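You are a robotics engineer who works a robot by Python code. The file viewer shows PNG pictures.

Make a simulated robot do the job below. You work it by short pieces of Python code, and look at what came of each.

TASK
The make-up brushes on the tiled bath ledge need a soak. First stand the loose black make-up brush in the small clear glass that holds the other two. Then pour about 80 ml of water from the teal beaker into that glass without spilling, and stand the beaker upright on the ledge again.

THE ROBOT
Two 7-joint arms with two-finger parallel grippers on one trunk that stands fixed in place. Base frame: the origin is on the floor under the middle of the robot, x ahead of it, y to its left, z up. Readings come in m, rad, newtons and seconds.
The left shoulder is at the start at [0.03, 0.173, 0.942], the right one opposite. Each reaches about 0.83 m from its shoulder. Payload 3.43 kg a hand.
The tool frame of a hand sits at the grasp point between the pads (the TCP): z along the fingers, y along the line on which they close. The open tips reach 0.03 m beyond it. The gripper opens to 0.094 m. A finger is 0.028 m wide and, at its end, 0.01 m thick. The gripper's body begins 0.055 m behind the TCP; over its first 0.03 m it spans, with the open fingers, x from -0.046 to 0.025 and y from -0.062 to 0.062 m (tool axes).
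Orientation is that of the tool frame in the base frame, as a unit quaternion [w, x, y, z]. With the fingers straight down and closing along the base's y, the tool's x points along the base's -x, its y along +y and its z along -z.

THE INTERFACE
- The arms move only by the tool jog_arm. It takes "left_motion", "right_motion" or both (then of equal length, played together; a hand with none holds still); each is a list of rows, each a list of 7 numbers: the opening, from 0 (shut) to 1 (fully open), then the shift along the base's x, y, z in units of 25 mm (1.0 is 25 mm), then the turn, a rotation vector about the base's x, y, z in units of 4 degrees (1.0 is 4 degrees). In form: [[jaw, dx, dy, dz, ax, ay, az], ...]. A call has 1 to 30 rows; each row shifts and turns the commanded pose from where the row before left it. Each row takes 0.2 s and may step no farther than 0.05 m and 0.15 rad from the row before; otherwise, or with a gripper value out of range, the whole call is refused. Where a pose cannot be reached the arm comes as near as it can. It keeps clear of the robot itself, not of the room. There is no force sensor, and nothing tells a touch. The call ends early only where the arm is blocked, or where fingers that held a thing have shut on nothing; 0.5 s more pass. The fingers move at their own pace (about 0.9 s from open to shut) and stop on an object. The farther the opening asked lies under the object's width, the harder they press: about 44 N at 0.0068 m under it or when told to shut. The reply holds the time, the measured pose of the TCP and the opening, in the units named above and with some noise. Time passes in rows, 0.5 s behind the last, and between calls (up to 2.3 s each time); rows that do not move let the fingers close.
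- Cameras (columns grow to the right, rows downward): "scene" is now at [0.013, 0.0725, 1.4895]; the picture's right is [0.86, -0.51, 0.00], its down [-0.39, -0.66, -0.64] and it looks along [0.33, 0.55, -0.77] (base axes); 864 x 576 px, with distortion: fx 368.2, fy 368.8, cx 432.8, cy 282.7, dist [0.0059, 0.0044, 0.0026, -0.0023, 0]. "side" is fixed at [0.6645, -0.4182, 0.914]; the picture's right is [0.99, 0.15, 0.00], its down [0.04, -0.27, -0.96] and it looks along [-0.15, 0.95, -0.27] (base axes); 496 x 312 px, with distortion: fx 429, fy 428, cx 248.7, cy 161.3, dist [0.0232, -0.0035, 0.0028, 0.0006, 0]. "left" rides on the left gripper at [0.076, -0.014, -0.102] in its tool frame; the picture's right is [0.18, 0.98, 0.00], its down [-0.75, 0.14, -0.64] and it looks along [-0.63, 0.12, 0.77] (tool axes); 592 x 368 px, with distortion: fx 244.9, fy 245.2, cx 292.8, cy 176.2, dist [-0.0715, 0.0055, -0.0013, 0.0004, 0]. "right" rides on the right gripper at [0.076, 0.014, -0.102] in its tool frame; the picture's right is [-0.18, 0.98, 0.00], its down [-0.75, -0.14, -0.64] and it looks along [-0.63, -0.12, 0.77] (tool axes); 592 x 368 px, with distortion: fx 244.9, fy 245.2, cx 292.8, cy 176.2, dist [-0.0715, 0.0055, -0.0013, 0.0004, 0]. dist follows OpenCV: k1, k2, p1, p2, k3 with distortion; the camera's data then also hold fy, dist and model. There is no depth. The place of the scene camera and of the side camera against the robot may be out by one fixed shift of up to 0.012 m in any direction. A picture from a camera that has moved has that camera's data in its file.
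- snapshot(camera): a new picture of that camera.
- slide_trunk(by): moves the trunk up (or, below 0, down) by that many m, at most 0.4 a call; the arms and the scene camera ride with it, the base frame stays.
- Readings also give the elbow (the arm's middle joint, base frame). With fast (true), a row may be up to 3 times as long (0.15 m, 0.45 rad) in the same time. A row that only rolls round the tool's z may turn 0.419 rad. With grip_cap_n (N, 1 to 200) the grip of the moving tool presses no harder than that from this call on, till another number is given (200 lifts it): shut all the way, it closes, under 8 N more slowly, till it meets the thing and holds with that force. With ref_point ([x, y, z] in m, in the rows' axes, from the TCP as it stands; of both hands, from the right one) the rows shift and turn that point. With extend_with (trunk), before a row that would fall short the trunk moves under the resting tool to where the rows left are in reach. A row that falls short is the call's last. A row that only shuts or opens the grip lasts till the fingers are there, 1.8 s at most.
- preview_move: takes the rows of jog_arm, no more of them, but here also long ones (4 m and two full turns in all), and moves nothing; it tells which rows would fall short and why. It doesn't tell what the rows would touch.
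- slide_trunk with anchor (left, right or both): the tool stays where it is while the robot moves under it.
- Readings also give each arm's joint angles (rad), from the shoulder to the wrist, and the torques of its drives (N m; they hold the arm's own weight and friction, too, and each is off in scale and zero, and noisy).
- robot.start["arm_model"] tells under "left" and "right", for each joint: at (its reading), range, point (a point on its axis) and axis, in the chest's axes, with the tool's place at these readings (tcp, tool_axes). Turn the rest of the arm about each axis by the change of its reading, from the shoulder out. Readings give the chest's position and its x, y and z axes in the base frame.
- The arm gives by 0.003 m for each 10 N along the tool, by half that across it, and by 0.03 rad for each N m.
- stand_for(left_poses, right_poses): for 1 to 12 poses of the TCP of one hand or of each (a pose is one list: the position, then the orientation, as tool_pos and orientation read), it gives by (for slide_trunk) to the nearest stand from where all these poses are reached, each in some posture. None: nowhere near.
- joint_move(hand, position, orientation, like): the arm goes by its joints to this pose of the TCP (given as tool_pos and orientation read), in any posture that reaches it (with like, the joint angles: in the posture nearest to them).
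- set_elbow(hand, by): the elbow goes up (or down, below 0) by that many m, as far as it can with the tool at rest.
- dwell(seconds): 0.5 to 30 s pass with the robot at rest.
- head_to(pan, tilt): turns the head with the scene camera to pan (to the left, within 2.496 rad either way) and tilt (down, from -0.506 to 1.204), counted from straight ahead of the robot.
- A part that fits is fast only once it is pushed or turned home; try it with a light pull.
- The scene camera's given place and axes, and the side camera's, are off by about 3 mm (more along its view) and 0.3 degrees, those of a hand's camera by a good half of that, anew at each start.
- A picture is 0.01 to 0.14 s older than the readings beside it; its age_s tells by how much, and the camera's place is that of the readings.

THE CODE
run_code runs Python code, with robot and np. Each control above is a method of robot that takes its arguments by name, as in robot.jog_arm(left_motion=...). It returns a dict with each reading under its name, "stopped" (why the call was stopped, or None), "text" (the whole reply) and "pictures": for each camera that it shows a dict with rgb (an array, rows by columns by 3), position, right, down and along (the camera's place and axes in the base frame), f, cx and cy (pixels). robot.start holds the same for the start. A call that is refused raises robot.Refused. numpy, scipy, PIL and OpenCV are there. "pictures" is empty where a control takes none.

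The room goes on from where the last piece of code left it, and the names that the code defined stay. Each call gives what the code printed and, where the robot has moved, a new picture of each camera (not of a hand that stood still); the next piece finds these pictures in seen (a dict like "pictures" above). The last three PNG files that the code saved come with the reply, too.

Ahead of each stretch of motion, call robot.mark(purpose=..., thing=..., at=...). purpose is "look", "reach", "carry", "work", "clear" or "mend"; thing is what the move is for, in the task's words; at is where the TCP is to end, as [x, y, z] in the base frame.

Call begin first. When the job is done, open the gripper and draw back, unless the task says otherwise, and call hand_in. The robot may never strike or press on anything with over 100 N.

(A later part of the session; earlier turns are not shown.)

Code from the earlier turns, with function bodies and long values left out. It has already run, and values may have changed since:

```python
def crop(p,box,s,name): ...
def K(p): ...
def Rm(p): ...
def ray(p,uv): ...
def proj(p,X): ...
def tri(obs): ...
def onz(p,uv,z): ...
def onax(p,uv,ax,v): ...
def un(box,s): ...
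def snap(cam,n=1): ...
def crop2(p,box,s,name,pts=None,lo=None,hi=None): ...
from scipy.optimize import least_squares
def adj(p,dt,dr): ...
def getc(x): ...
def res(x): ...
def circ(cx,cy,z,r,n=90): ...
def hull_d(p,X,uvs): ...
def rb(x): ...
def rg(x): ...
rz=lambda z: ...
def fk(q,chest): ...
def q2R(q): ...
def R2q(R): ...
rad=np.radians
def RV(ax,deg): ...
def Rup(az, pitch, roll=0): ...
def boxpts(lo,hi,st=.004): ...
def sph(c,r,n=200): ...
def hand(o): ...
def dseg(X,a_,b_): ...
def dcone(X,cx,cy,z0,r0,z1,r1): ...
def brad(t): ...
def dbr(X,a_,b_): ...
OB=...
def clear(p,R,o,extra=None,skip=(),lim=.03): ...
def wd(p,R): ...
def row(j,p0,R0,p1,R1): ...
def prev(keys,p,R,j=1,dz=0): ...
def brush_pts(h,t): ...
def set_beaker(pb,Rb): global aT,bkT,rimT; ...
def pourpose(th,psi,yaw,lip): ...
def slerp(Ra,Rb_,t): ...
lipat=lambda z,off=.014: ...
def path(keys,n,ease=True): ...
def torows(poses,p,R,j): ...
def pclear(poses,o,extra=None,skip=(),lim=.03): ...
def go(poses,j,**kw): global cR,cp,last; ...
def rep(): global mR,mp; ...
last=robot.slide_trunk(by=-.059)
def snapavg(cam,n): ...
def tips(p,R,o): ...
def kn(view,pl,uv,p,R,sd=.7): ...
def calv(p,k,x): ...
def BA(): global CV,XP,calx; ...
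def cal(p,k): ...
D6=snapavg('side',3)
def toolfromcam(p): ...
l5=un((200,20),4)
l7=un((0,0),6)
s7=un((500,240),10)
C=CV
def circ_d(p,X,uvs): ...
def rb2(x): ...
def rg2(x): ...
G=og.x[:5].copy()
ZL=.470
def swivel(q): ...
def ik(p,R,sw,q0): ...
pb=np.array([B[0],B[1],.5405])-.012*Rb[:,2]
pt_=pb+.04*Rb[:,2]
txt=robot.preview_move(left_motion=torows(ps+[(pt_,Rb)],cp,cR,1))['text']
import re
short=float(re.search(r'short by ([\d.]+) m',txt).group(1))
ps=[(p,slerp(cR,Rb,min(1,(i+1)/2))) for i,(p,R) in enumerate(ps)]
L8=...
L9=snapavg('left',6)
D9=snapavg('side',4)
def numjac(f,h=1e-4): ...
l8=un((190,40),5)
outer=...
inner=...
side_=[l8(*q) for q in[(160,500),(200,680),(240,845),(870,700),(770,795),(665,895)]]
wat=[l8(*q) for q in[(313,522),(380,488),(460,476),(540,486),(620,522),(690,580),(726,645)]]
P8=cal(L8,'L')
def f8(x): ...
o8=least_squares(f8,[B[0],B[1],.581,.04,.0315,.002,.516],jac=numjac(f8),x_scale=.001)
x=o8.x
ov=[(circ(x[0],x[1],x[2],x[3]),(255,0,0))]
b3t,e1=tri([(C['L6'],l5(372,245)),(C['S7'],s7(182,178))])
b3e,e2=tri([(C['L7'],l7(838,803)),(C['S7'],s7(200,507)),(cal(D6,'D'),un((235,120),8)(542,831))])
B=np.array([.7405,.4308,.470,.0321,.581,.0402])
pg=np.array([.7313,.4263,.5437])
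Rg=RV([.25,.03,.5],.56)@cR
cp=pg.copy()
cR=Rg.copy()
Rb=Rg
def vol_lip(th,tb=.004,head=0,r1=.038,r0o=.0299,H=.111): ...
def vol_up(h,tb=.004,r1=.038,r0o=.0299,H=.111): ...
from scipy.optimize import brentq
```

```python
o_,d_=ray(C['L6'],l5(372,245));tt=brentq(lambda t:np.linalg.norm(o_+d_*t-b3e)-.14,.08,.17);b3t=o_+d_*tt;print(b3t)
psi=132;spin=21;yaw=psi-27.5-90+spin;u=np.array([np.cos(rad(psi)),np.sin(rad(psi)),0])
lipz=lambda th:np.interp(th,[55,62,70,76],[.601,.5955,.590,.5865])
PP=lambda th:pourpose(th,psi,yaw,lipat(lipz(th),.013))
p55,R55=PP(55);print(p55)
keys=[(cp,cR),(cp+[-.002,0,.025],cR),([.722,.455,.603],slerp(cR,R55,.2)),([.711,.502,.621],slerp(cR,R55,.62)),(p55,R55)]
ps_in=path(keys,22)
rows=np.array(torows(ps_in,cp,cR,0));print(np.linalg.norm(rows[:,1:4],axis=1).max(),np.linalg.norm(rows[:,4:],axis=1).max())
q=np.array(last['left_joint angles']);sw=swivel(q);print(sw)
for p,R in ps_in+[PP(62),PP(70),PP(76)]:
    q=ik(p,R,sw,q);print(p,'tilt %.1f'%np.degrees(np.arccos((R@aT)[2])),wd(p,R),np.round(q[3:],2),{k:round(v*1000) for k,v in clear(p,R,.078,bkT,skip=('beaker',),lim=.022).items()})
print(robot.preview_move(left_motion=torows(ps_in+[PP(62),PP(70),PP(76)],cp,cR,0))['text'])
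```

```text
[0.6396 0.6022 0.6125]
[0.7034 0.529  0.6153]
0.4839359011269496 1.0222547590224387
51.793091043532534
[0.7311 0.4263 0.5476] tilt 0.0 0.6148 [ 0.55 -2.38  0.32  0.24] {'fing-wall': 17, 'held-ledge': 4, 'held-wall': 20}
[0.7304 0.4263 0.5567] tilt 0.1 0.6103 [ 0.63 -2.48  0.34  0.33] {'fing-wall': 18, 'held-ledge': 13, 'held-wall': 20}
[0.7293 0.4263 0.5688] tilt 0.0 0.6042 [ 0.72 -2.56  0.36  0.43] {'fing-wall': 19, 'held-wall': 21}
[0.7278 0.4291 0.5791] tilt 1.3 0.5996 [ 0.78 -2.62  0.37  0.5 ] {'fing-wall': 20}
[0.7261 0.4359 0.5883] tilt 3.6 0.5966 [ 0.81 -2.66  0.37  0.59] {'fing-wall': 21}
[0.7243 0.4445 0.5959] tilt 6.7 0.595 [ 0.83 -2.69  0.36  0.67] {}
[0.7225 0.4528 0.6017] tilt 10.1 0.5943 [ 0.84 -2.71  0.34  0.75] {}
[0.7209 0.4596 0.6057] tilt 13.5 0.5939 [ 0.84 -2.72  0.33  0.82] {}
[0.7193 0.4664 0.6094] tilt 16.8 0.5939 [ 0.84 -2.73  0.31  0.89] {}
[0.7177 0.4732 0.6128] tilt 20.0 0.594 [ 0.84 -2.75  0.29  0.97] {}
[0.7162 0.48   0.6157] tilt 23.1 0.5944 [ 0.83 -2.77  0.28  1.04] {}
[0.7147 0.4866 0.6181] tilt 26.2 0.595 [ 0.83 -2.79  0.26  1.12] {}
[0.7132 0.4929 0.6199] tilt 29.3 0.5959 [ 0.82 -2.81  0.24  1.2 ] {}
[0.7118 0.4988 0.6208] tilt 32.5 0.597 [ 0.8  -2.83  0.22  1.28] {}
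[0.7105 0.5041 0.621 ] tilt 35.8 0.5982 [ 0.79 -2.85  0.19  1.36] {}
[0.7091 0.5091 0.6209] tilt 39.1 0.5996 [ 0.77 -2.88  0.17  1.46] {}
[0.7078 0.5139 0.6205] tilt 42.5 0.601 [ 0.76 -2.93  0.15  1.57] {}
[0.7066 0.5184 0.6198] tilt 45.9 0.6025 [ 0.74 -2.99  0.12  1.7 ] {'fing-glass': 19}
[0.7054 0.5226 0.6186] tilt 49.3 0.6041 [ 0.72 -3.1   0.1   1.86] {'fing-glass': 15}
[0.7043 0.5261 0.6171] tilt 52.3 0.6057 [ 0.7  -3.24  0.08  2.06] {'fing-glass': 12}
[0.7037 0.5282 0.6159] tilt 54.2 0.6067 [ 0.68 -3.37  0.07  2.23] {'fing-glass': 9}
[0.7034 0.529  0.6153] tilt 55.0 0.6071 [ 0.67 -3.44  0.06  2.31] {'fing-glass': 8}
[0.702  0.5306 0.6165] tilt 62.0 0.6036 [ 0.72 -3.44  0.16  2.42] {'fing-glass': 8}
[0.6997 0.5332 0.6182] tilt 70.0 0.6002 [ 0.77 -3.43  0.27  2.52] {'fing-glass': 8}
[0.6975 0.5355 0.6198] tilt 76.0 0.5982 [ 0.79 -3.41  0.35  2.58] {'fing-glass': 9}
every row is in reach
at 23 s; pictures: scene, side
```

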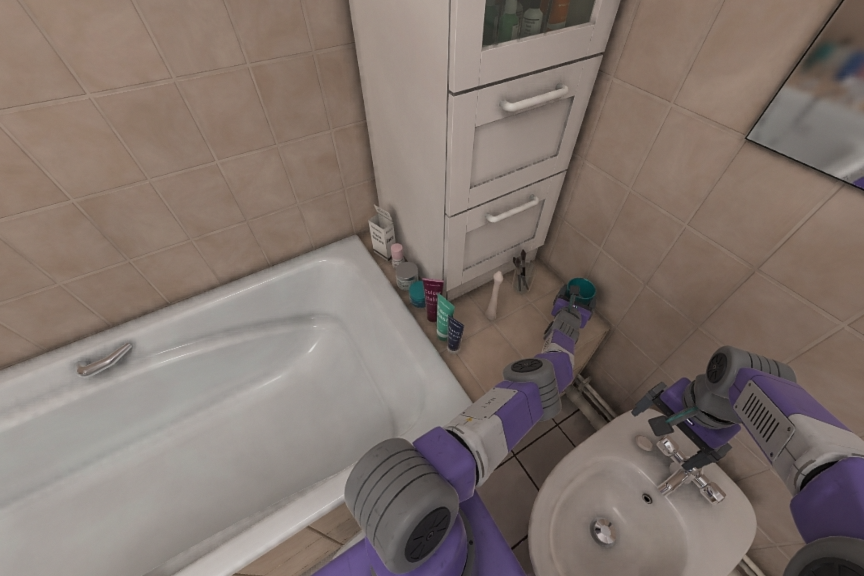

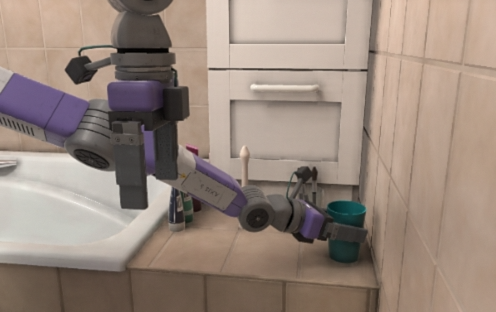

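```python
def tiltof(R): return np.degrees(np.arccos((R@aT)[2]))
def lipof(p,R,r=None):
    a_=R@aT;d=-np.array([0,0,1.])+a_*a_[2];d/=np.linalg.norm(d);return p+R@rimT+d*(B[5] if r is None else r)
def rollpose(th,az,pi,lip):
    ro=brentq(lambda r:tiltof(Rup(az,pi,r))-th,-110,-10);R=Rup(az,pi,ro)
    return np.array(lip)-lipof(np.zeros(3),R),R
u=np.array([np.cos(rad(133)),np.sin(rad(133)),0])
q0=np.array(last['left_joint angles'])
for az,pi in((34,18),(36,18),(36,21),(38,20)):
    for th in(55,62,70,76):
        p,R=rollpose(th,az,pi,lipat(lipz(th),.013));a_=R@aT
        print(az,pi,th,'psi %.0f'%np.degrees(np.arctan2(a_[1],a_[0])),wd(p,R),[np.round(ik(p,R,s,q0)[4:6],2).tolist() for s in(0,30,55)],{k:round(v*1000) for k,v in clear(p,R,.078,bkT,skip=('beaker',),lim=.026).items()})
```

```text
34 18 55 psi 134 0.6037 [[-2.81, 0.43], [-2.76, 0.36], [-2.79, 0.3]] {'fing-glass': 10, 'held-wall': 21, 'held-glass': 24}
34 18 62 psi 135 0.6041 [[-2.81, 0.42], [-2.76, 0.35], [-2.8, 0.3]] {'fing-glass': 10, 'held-wall': 18, 'held-glass': 24, 'held-b2': 26}
34 18 70 psi 137 0.6041 [[-2.82, 0.42], [-2.78, 0.35], [-2.82, 0.3]] {'fing-glass': 9, 'held-wall': 17, 'held-glass': 23, 'held-b2': 24}
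34 18 76 psi 139 0.6038 [[-2.84, 0.41], [-2.8, 0.35], [-2.84, 0.3]] {'fing-glass': 9, 'cam-pink': 23, 'held-wall': 16, 'held-glass': 22, 'held-b2': 22}
36 18 55 psi 136 0.6066 [[-2.69, 0.42], [-2.6, 0.33], [-2.63, 0.25]] {'fing-glass': 10, 'held-wall': 19, 'held-glass': 24}
36 18 62 psi 137 0.6069 [[-2.69, 0.41], [-2.61, 0.33], [-2.64, 0.25]] {'fing-glass': 10, 'held-wall': 16, 'held-glass': 24, 'held-b2': 25}
36 18 70 psi 139 0.6068 [[-2.7, 0.41], [-2.63, 0.33], [-2.67, 0.25]] {'fing-glass': 9, 'held-wall': 15, 'held-glass': 23, 'held-b2': 23}
36 18 76 psi 141 0.6063 [[-2.71, 0.41], [-2.65, 0.33], [-2.7, 0.26]] {'fing-glass': 9, 'cam-pink': 24, 'held-wall': 14, 'held-glass': 22, 'held-b2': 21}
36 21 55 psi 134 0.6048 [[-2.63, 0.37], [-2.64, 0.27], [-2.83, 0.21]] {'fing-glass': 9, 'held-wall': 21, 'held-glass': 24}
36 21 62 psi 136 0.6057 [[-2.63, 0.36], [-2.64, 0.27], [-2.84, 0.2]] {'fing-glass': 8, 'held-wall': 18, 'held-glass': 24, 'held-b2': 25}
36 21 70 psi 138 0.6061 [[-2.63, 0.35], [-2.66, 0.26], [-2.87, 0.2]] {'fing-glass': 8, 'held-wall': 16, 'held-glass': 23, 'held-b2': 23}
36 21 76 psi 140 0.606 [[-2.65, 0.34], [-2.68, 0.26], [-2.9, 0.2]] {'fing-glass': 9, 'cam-pink': 25, 'held-wall': 15, 'held-glass': 22, 'held-b2': 21}
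38 20 55 psi 136 0.6085 [[-2.52, 0.38], [-2.43, 0.27], [-2.52, 0.18]] {'fing-glass': 10, 'held-wall': 18, 'held-glass': 24}
38 20 62 psi 138 0.6091 [[-2.51, 0.37], [-2.43, 0.27], [-2.52, 0.17]] {'fing-glass': 9, 'held-wall': 15, 'held-glass': 24, 'held-b2': 25}
38 20 70 psi 140 0.6091 [[-2.52, 0.37], [-2.44, 0.26], [-2.56, 0.17]] {'fing-glass': 8, 'held-wall': 13, 'held-glass': 23, 'held-b2': 22}
38 20 76 psi 142 0.6088 [[-2.53, 0.37], [-2.47, 0.26], [-2.6, 0.17]] {'fing-glass': 9, 'cam-pink': 26, 'held-wall': 13, 'held-glass': 22, 'held-b2': 20}
at 23 s; pictures: none, as the robot has not moved
```

```python
u=np.array([np.cos(rad(138)),np.sin(rad(138)),0])
lipz=lambda th:np.interp(th,[54,62,70,76],[.601,.5945,.5895,.586])
PP=lambda th:rollpose(th,36,18,lipat(lipz(th),.013))
p55,R55=PP(54);print(p55)
keys=[(cp,cR),(cp+[-.002,0,.025],Rup(28.5,18,0)),([.723,.455,.60],Rup(31,18,-9)),([.713,.502,.619],Rup(34.5,18,-31)),(p55,R55)]
ps_in=path(keys,24)
rows=np.array(torows(ps_in,cp,cR,0));print(np.linalg.norm(rows[:,1:4],axis=1).max(),np.linalg.norm(rows[:,4:],axis=1).max())
j5=[[ik(p,R,s,q0)[4] for s in(10,50)] for p,R in ps_in];print(np.min(j5,0),max(wd(p,R) for p,R in ps_in))
cl=pclear(ps_in[2:],.078,bkT,skip=('beaker',));print(cl)
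pv=robot.preview_move(left_motion=torows(ps_in+[PP(62),PP(70),PP(76)],cp,cR,0))['text'];print(pv)
def flags(): print([l for l in last['text'].split('\n') if 'reach' in l or 'block' in l])
if pv.startswith('every') and np.min(j5)>-2.82 and min(v[0] for v in cl.values())>.008:
    robot.mark(purpose='carry',thing='teal beaker',at=p55.tolist())
    go(ps_in,0);flags()
    L10=snapavg('left',4);D10=snapavg('side',6)
    def bkov(p,R):
        X=np.r_[circ(B[0],B[1],B[4],B[5]),circ(B[0],B[1],B[2],B[3])];return ((X-pg)@Rg)@R.T+p
    def gov(): return [(circ(G[0],G[1],ZL,G[2]),(0,0,255)),(circ(G[0],G[1],G[3],G[4]),(0,0,255))]
    tp,tR=toolfromcam(L10);lp=lipof(tp,tR)
    ov=gov()+[(bkov(tp,tR),(255,0,0)),(np.array([[lp[0],lp[1],z] for z in np.arange(.56,lp[2],.005)]),(255,255,0))]
    crop2(cal(L10,'L'),(0,0,420,280),3,'b.png',ov)
    crop2(cal(D10,'D'),(235,120,385,250),7,'a.png',ov)
```

```text
[0.7062 0.5321 0.6128]
0.44969219823252443 0.8817330806886962
[-2.6891 -2.6513] 0.6151
{'fing-wall': (0.0182, 0), 'held-ledge': (0.0221, 0), 'held-wall': (0.0186, 21), 'fing-glass': (0.0095, 21), 'held-glass': (0.0235, 21), 'held-b2': (0.0273, 21)}
every row is in reach
t 27.9 stopped None pos [0.7052 0.532  0.6137] err [-0.001  -0.0001  0.0009] rot err deg [ 0.0854 -0.272  -0.0188] open 0.078 
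 q [0.312, 1.513, -0.719, 0.672, -2.602, 0.353, 0.956] tq [-7.22, -14.41, -3.61, -7.88, 0.04, 1.58, 0.04] elbow [0.329, 0.2825, 0.8335] chest [0.0014, 0.0001, 0.8834]
[]
at 28 s; pictures: scene, left, side, b.png, a.png
```

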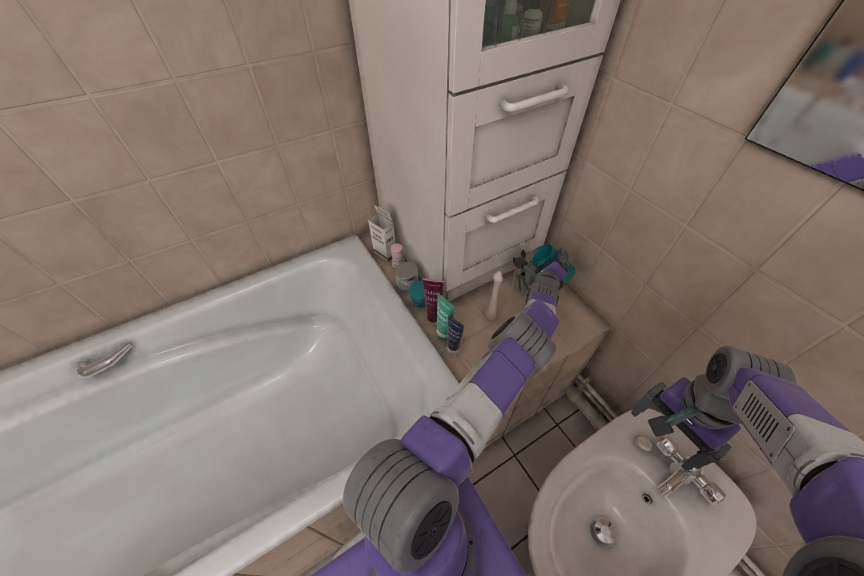

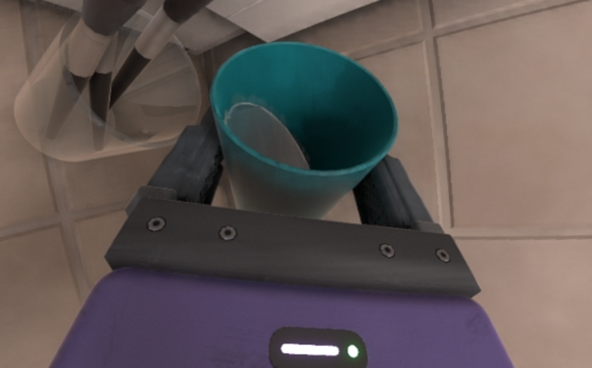

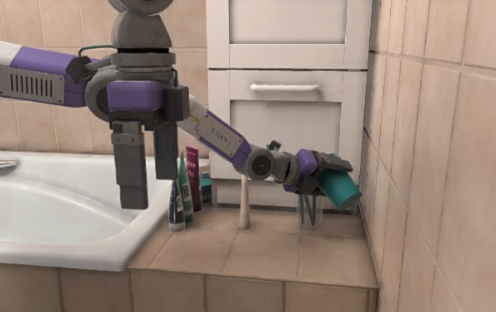

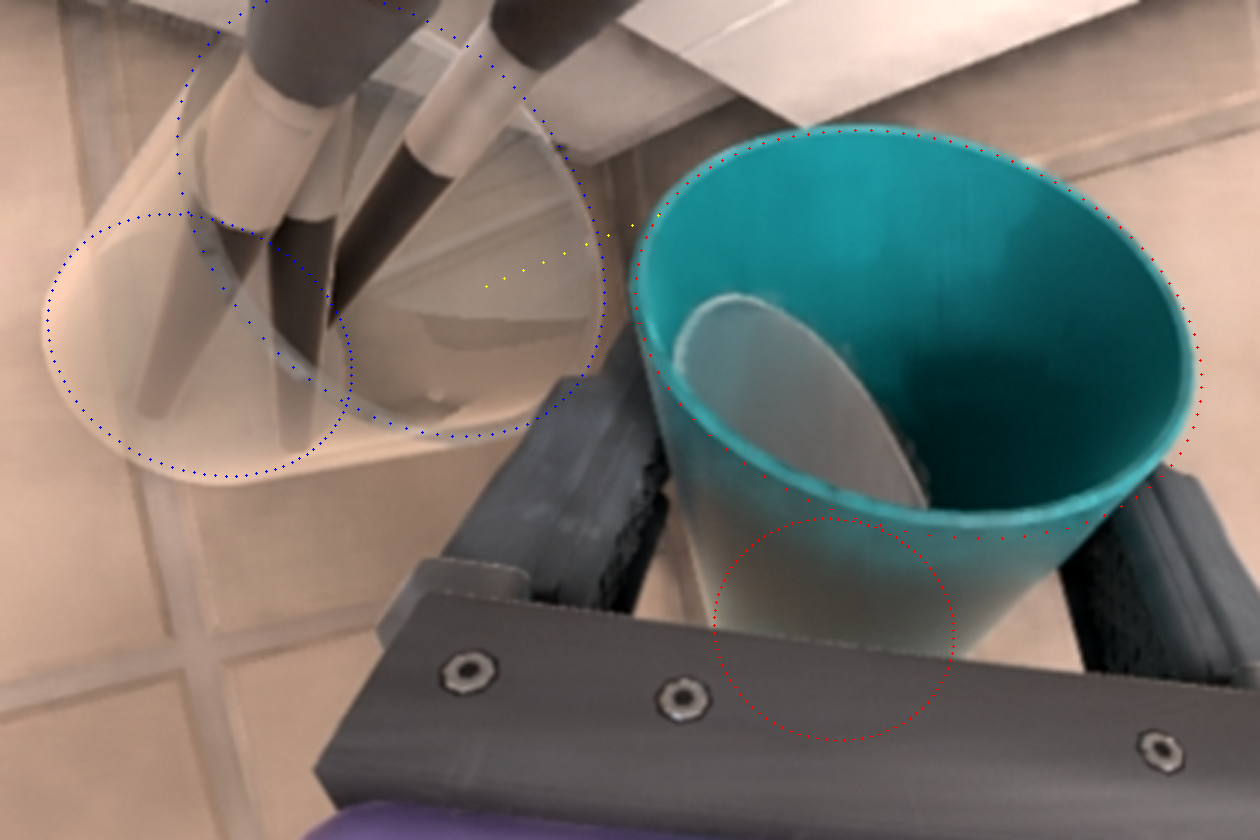

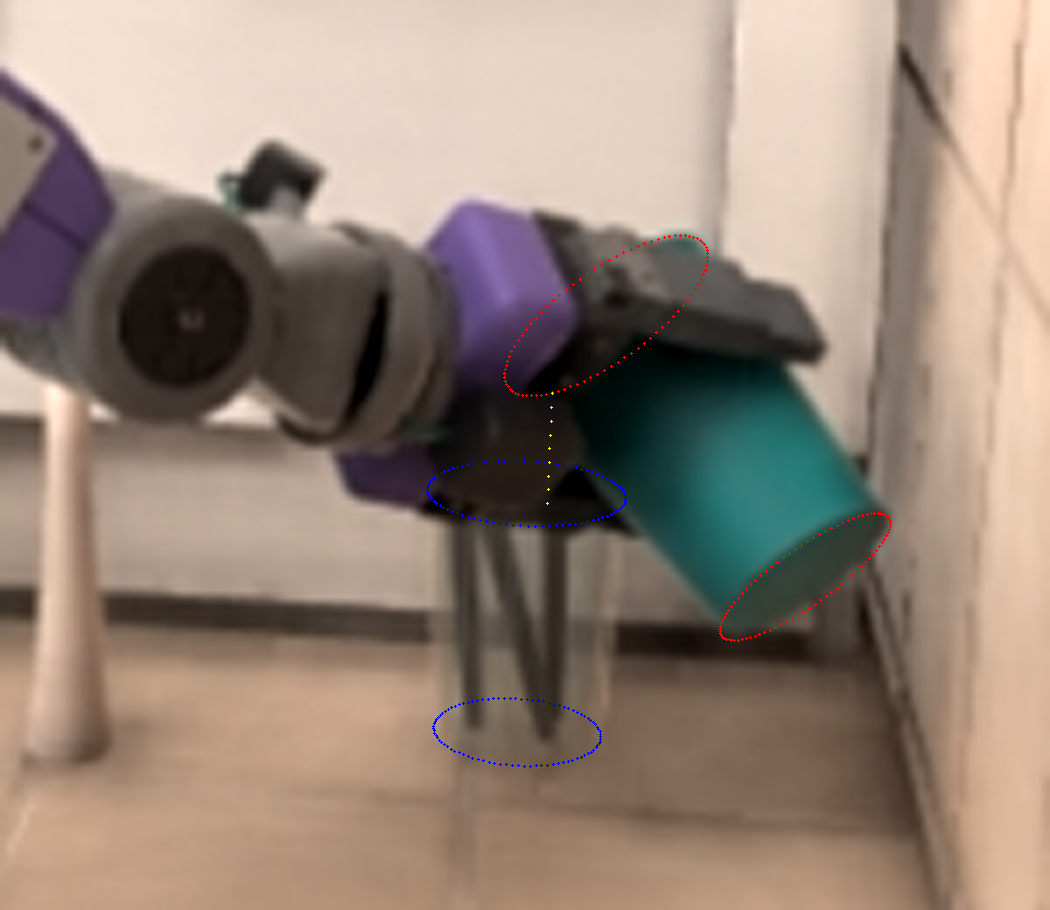

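```python
def wline(p,R,head,n=180):
    # water line on the inner wall, plane = inner lip + head
    a_=R@aT;c0=p+R@rimT;zl=lipof(p,R,.038)[2]+head
    e1=np.cross(a_,[0,0,1.]);e1/=np.linalg.norm(e1);e2=np.cross(a_,e1);out=[]
    for t in np.linspace(0,2*np.pi,n,endpoint=False):
        e=np.cos(t)*e1+np.sin(t)*e2;A=c0+.038*e;Bq=c0-.111*a_+.0299*e;s=(zl-A[2])/(Bq[2]-A[2])
        if -0.02<=s<=1: out.append(A+s*(Bq-A))
    return np.array(out)
l10=un((0,0),3);wp=[l10(*q) for q in[(675,350),(690,315),(735,293),(790,318),(850,375),(900,450),(925,500)]]
P10=cal(L10,'L')
oh=least_squares(lambda x:hull_d(P10,wline(tp,tR,x[0]),wp),[-.008],jac=numjac(lambda x:hull_d(P10,wline(tp,tR,x[0]),wp)));print('tilt',tiltof(tR),'head',oh.x,np.round(oh.fun,1),[(tb,round(vol_lip(tiltof(tR),tb,oh.x[0]),1),round(vol_up(.0457,tb),1)) for tb in(.002,.004,.007)])
ths=[55,56.5,58,59.2,60]+list(np.arange(60.5,67.01,.5))
robot.mark(purpose='work',thing='pour water from the teal beaker into the glass',at=PP(73)[0].tolist())
go([PP(t) for t in ths],0);flags()
def look(n=4):
    global Lx,Dx,tp,tR
    Lx=snapavg('left',n);Dx=snapavg('side',n+2);tp,tR=toolfromcam(Lx);print('tilt',tiltof(tR),tiltof(mR),'lip',lipof(tp,tR))
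    crop2(cal(Lx,'L'),(0,0,420,280),3,'b.png',gov())
    crop2(cal(Dx,'D'),(285,175,345,240),14,'a.png',gov())
look()
```

```text
tilt 53.95335957585903 head [-0.0101] [-1.1 -0.8 -0.3  1.2  0.9  0.3 -0.7] [(0.002, np.float64(131.3), np.float64(137.6)), (0.004, np.float64(125.6), np.float64(131.9)), (0.007, np.float64(117.2), np.float64(123.2))]
t 32.4 stopped None pos [0.7053 0.5356 0.6162] err [-0.0003 -0.0008  0.0006] rot err deg [0.0591 0.0903 0.0779] open 0.0779 
 q [0.349, 1.489, -0.604, 0.658, -2.621, 0.356, 1.096] tq [-6.84, -15.17, -2.29, -8.11, -0.14, 1.75, 0.12] elbow [0.3276, 0.2921, 0.8355] chest [0.0014, 0.0001, 0.8834]
[]
tilt 66.90267758968197 66.89320663529753 lip [0.675  0.5772 0.5899]
at 33 s; pictures: scene, left, side, b.png, a.png
```

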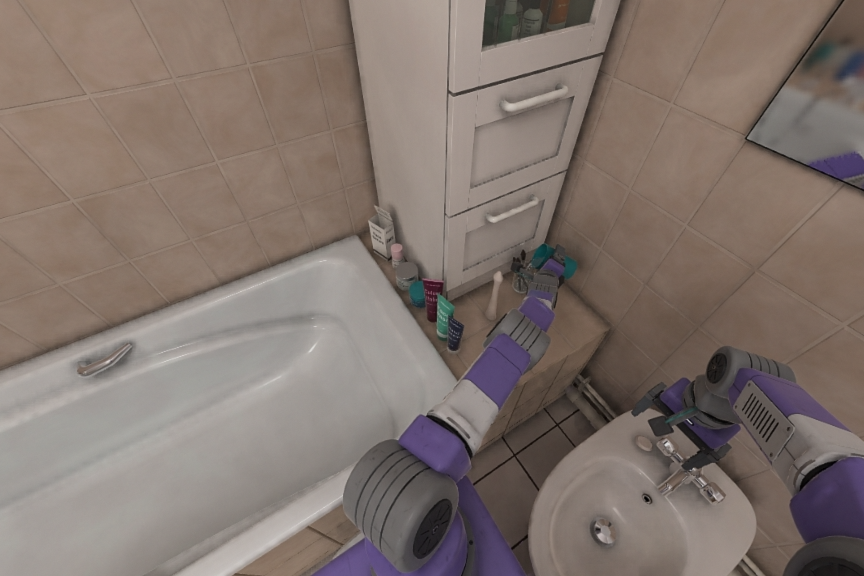

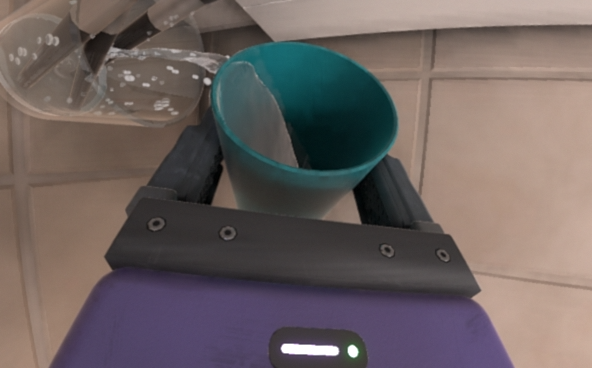

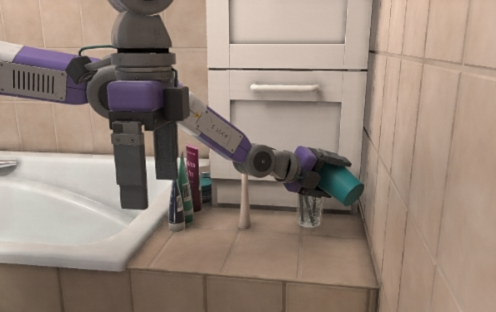

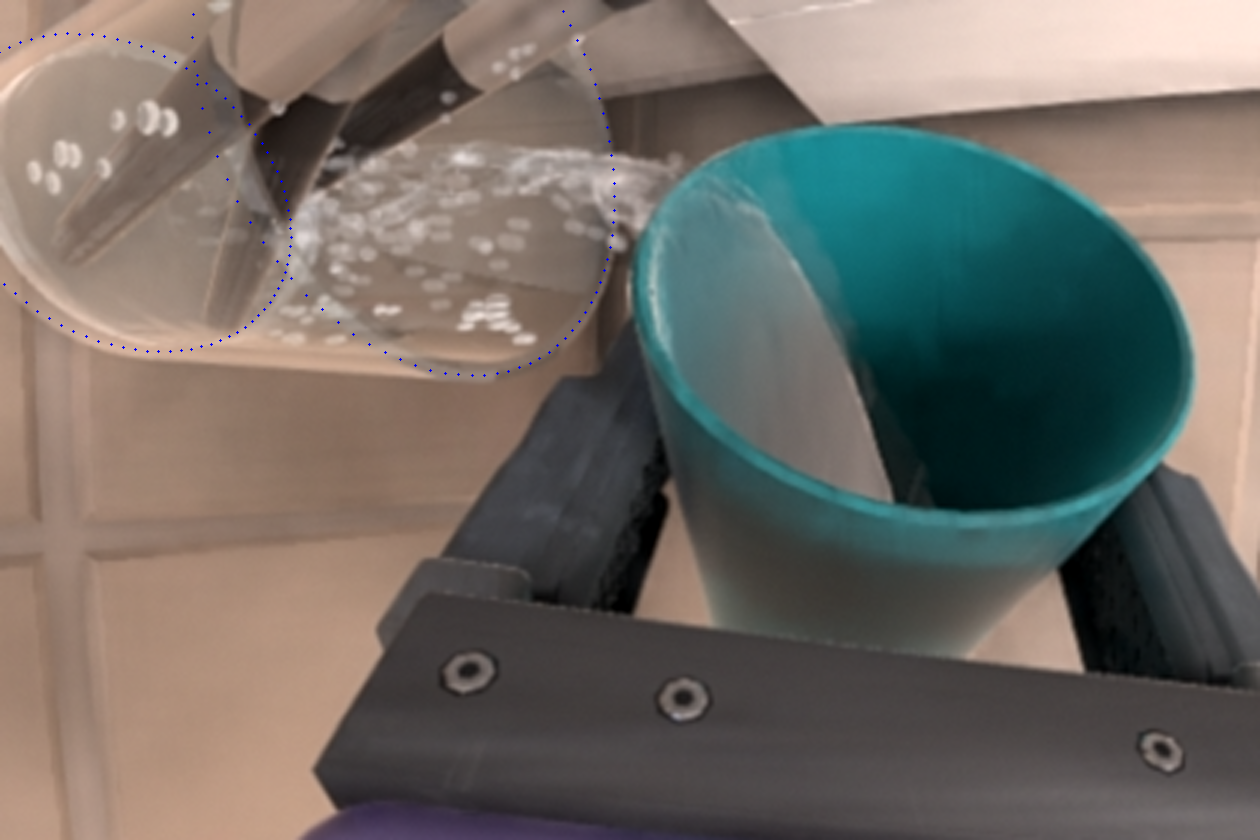

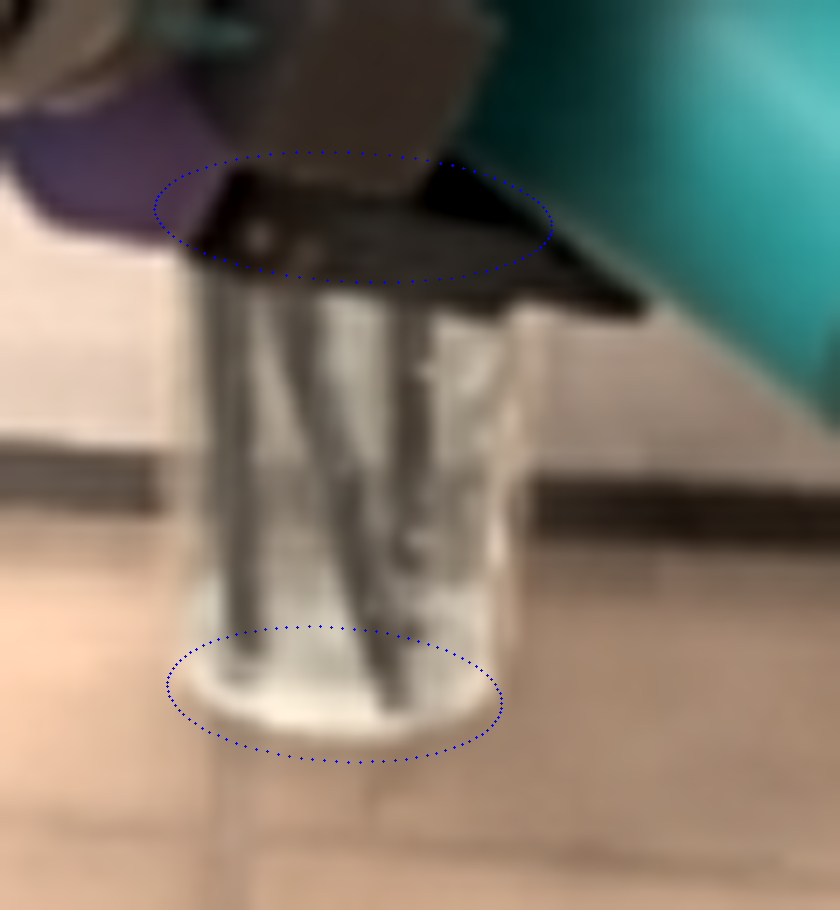

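```python
look()
gri=lambda z:G[2]+(G[4]-G[2])*(z-ZL)/(G[3]-ZL)-.0022
lv=[(circ(G[0],G[1],z,gri(z),60),col) for z,col in((.475,(255,0,0)),(.485,(0,160,0)),(.495,(0,0,255)))]
crop2(cal(Lx,'L'),(0,0,220,150),5,'c.png',lv)
crop2(cal(Dx,'D'),(285,175,345,240),14,'a.png',lv)
```

```text
tilt 66.89033457600839 66.89320663529753 lip [0.675  0.5773 0.5902]
at 35 s; pictures: b.png, c.png, a.png
```

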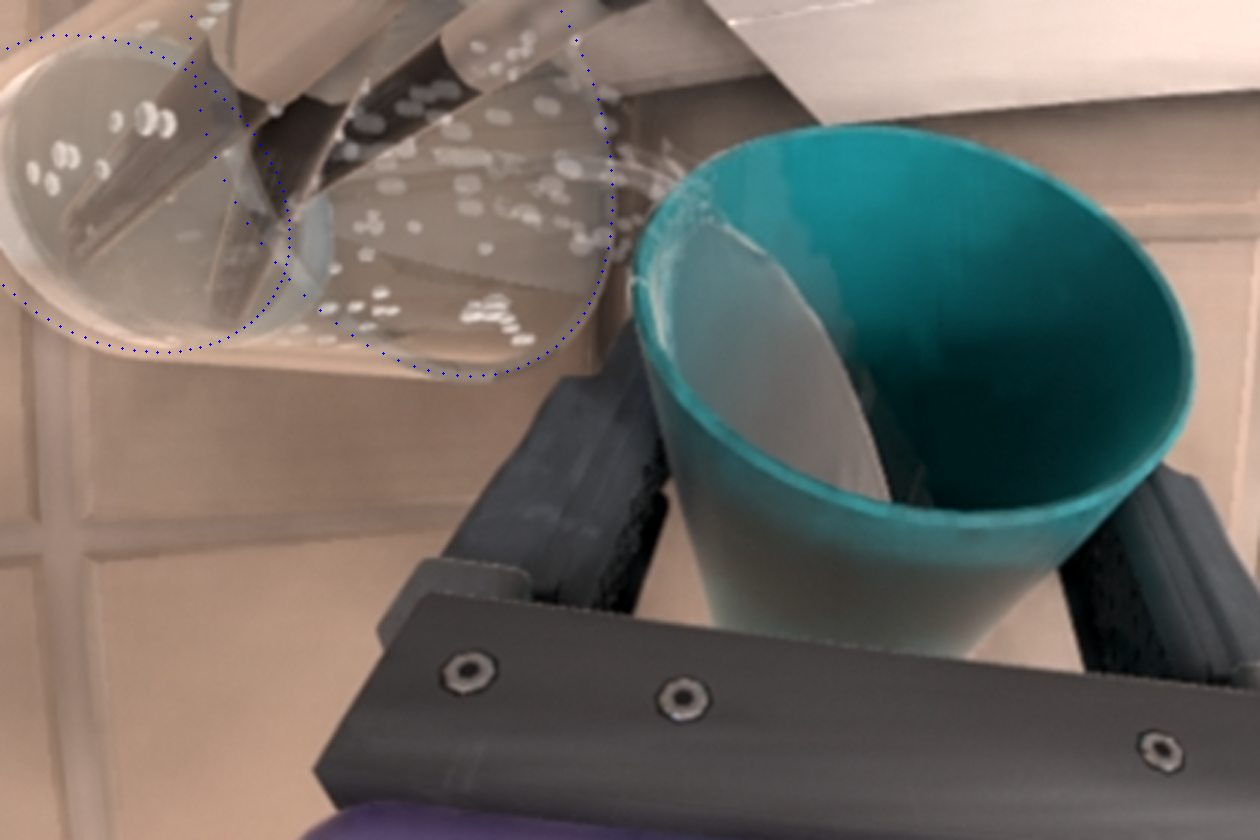

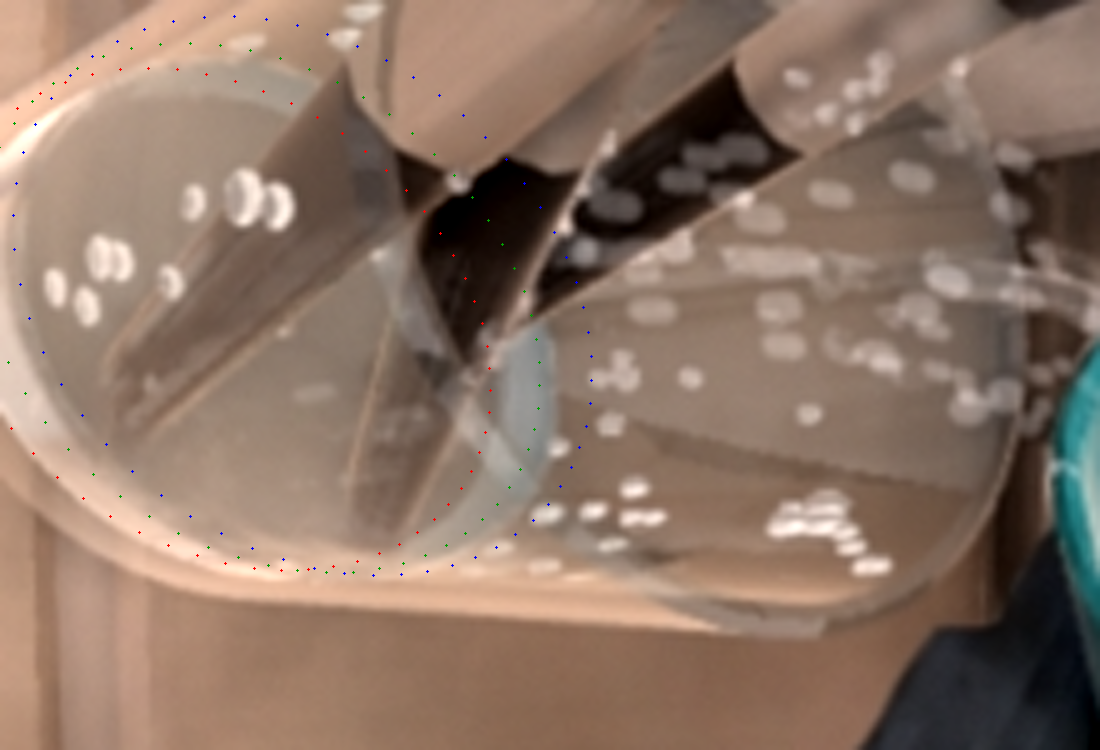

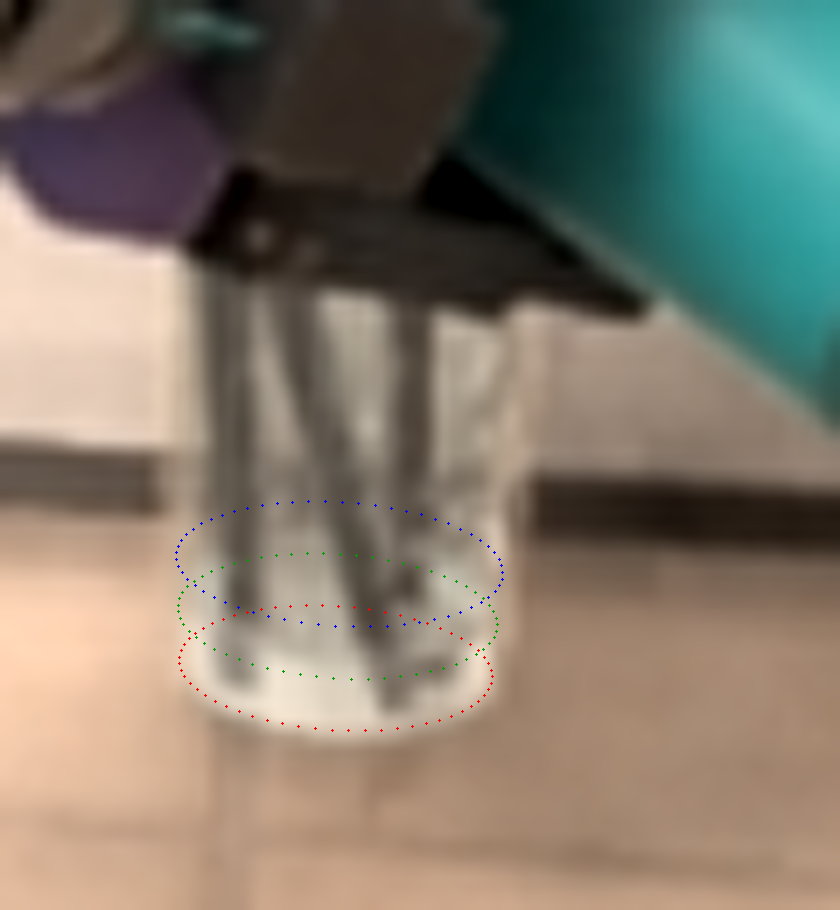

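```python
l11=un((0,0),5);Pg=cal(Lx,'L');L67=Lx
wg=[l11(*q) for q in[(17,250),(30,165),(90,90),(150,63),(220,57),(300,75),(545,325),(556,400),(535,480),(470,550),(300,555),(200,510),(100,425),(45,340)]]
f=lambda x:hull_d(Pg,circ(G[0]+x[2]*np.cos(rad(115)),G[1]+x[2]*np.sin(rad(115)),x[0],x[1],180),wg)
ow=least_squares(f,[.49,.027,0],jac=numjac(f),x_scale=.001);print(ow.x,np.round(ow.fun,1))
go([PP(t) for t in np.arange(67.5,72.01,.5)],0);flags()
last=robot.dwell(seconds=1.5);rep()
look(3)
lv=[(circ(G[0],G[1],z,gri(z),60),col) for z,col in((.475,(255,0,0)),(.495,(0,160,0)),(.505,(0,0,255)))]
crop2(cal(Lx,'L'),(0,0,220,150),5,'c.png',lv)
crop2(cal(Dx,'D'),(285,175,345,240),14,'a.png',lv)
```

```text
[ 0.4904  0.0268 -0.0007] [-1.1 -1.4 -0.9 -0.2  0.7  1.8  1.1 -0.1 -1.  -2.2  0.6  1.6  1.5  0.7]
t 39.5 stopped None pos [0.7042 0.5392 0.6174] err [-0.0006  0.0006  0.0003] rot err deg [ 0.2745 -0.0061  0.0746] open 0.0779 
 q [0.361, 1.47, -0.555, 0.672, -2.653, 0.372, 1.166] tq [-6.76, -14.28, -1.82, -8.21, -0.16, 1.62, 0.12] elbow [0.3238, 0.298, 0.8413] chest [0.0013, 0.0001, 0.8834]
[]
t 41.0 stopped None pos [0.7052 0.5399 0.6185] err [0.0004 0.0013 0.0014] rot err deg [ 0.3053 -0.1845  0.2516] open 0.0781 
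 q [0.361, 1.475, -0.559, 0.661, -2.635, 0.368, 1.155] tq [-6.92, -14.66, -2.21, -8.06, -0.09, 1.5, 0.08] elbow [0.3262, 0.2956, 0.838] chest [0.0014, 0.0001, 0.8834]
tilt 72.03305840158453 71.94351396188506 lip [0.6732 0.5776 0.5897]
at 41 s; pictures: scene, left, side, b.png, c.png, a.png
```

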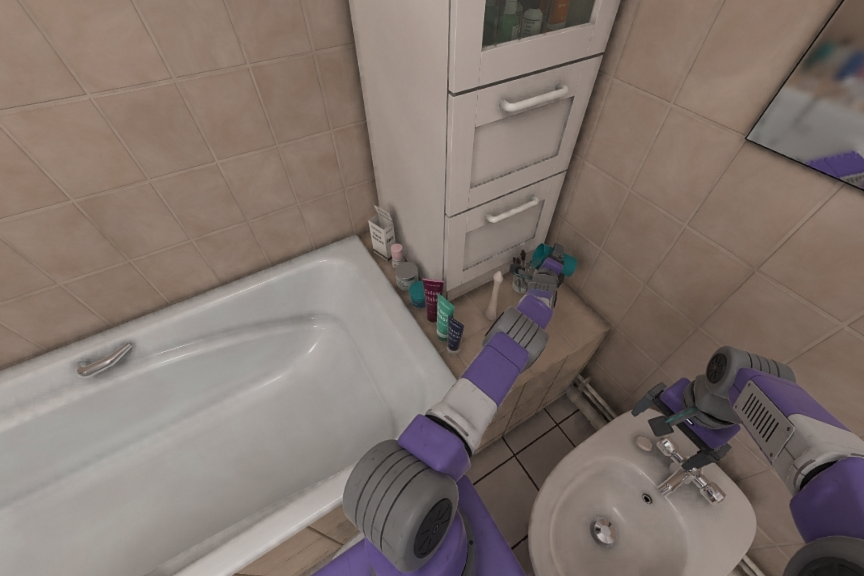

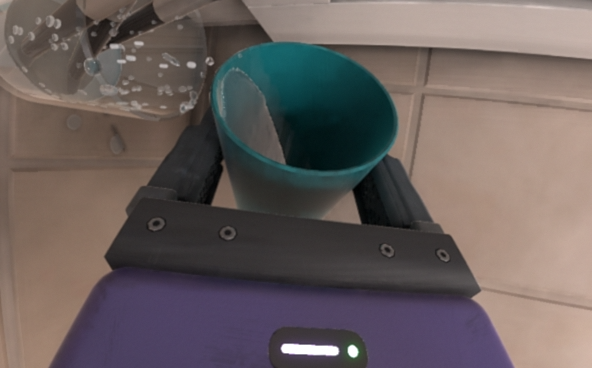

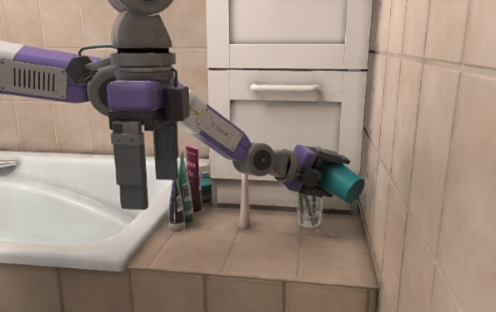

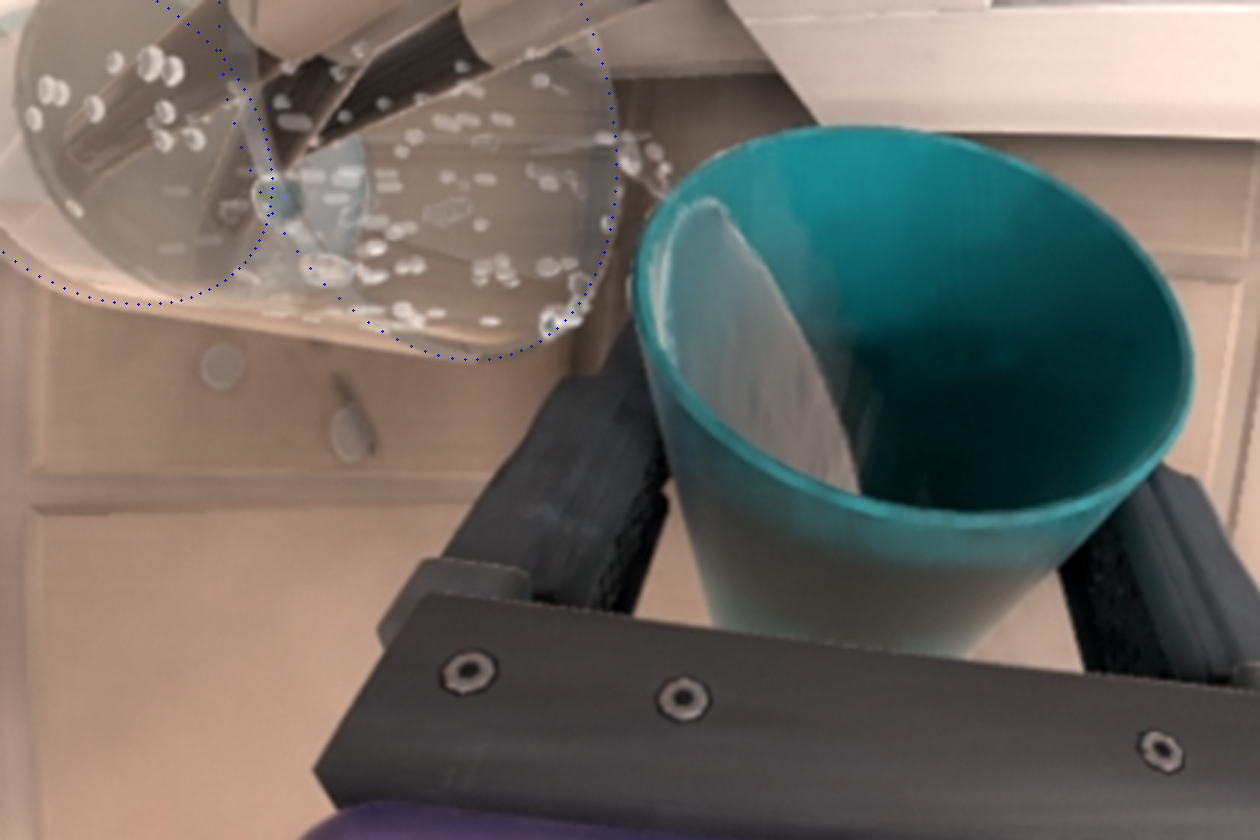

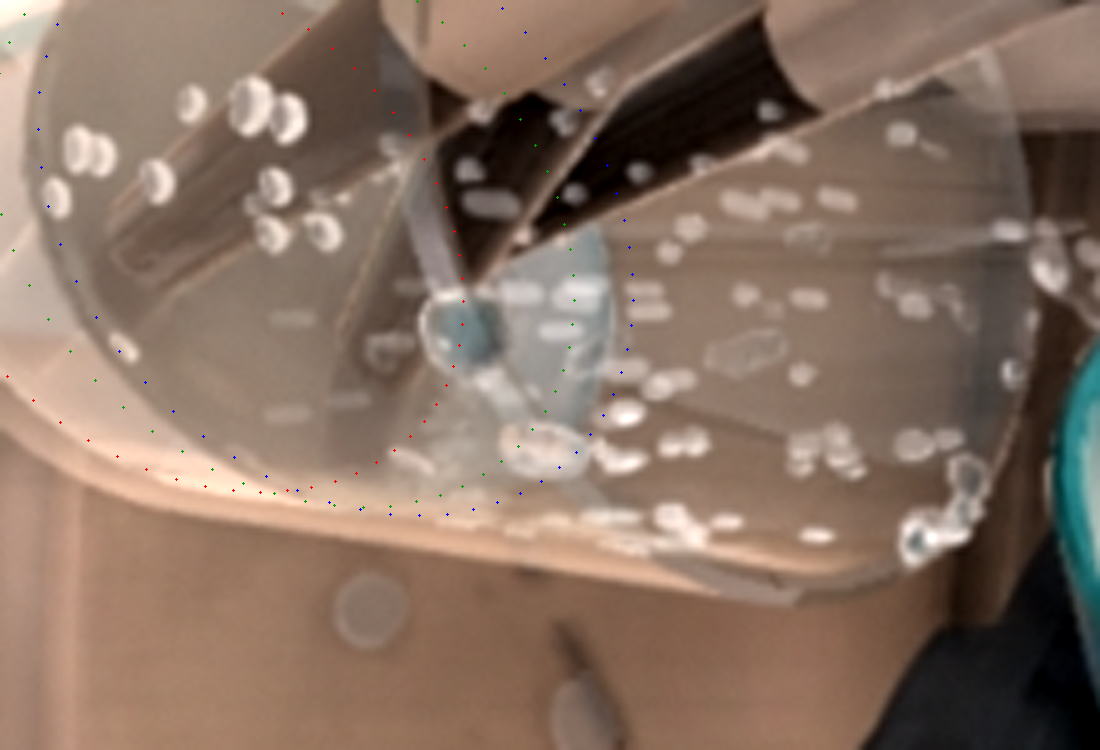

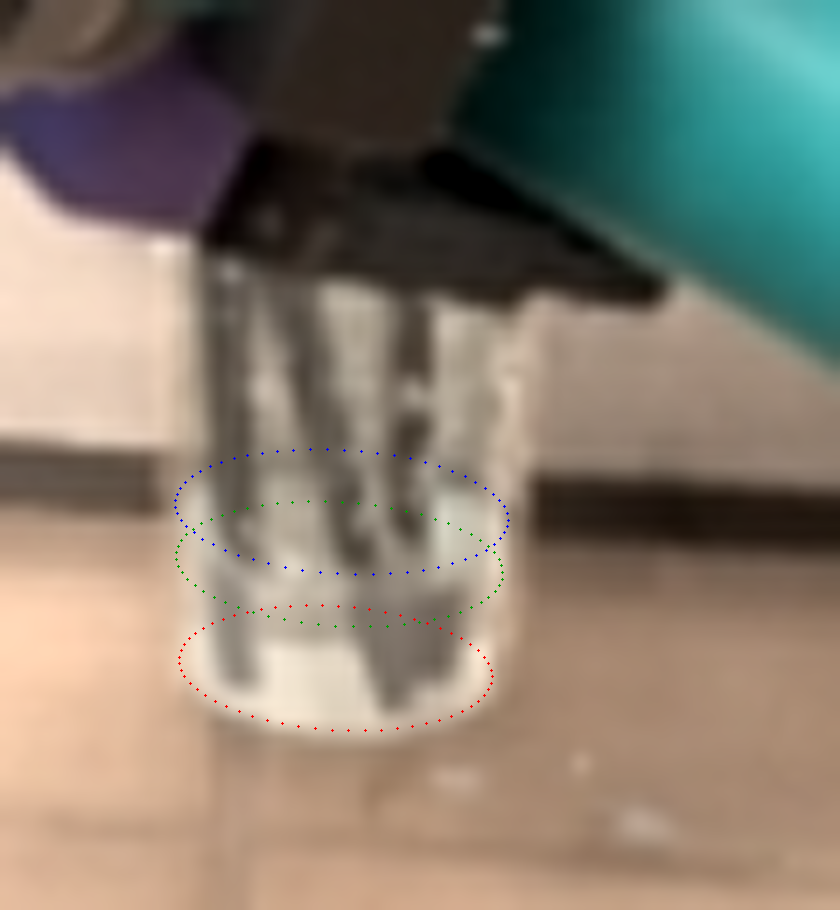

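```python
L72=Lx;D72=Dx
ths=[73.3,74.6,75.6,75.6,75.6,75.6,72.5,68,63,59,56.5]
robot.mark(purpose='work',thing='pour water from the teal beaker into the glass',at=PP(56.5)[0].tolist())
go([PP(t) for t in ths],0);flags()
look(3)
lv=[(circ(G[0],G[1],z,gri(z),60),col) for z,col in((.475,(255,0,0)),(.50,(0,160,0)),(.51,(0,0,255)))]
crop2(cal(Lx,'L'),(0,0,220,190),5,'c.png',lv)
crop2(cal(Dx,'D'),(285,175,355,245),14,'a.png',lv)
```

```text
t 43.8 stopped None pos [0.7063 0.5327 0.6136] err [ 0.0001 -0.0001  0.0004] rot err deg [ 0.074  -0.231   0.0357] open 0.0781 
 q [0.323, 1.506, -0.681, 0.667, -2.606, 0.358, 0.965] tq [-6.94, -14.22, -3.19, -7.93, -0.02, 1.48, 0.07] elbow [0.3297, 0.2879, 0.8333] chest [0.0014, 0.0001, 0.8834]
[]
tilt 56.50090516124747 56.61485627509537 lip [0.6726 0.5774 0.5995]
at 44 s; pictures: scene, left, side, b.png, c.png, a.png
```

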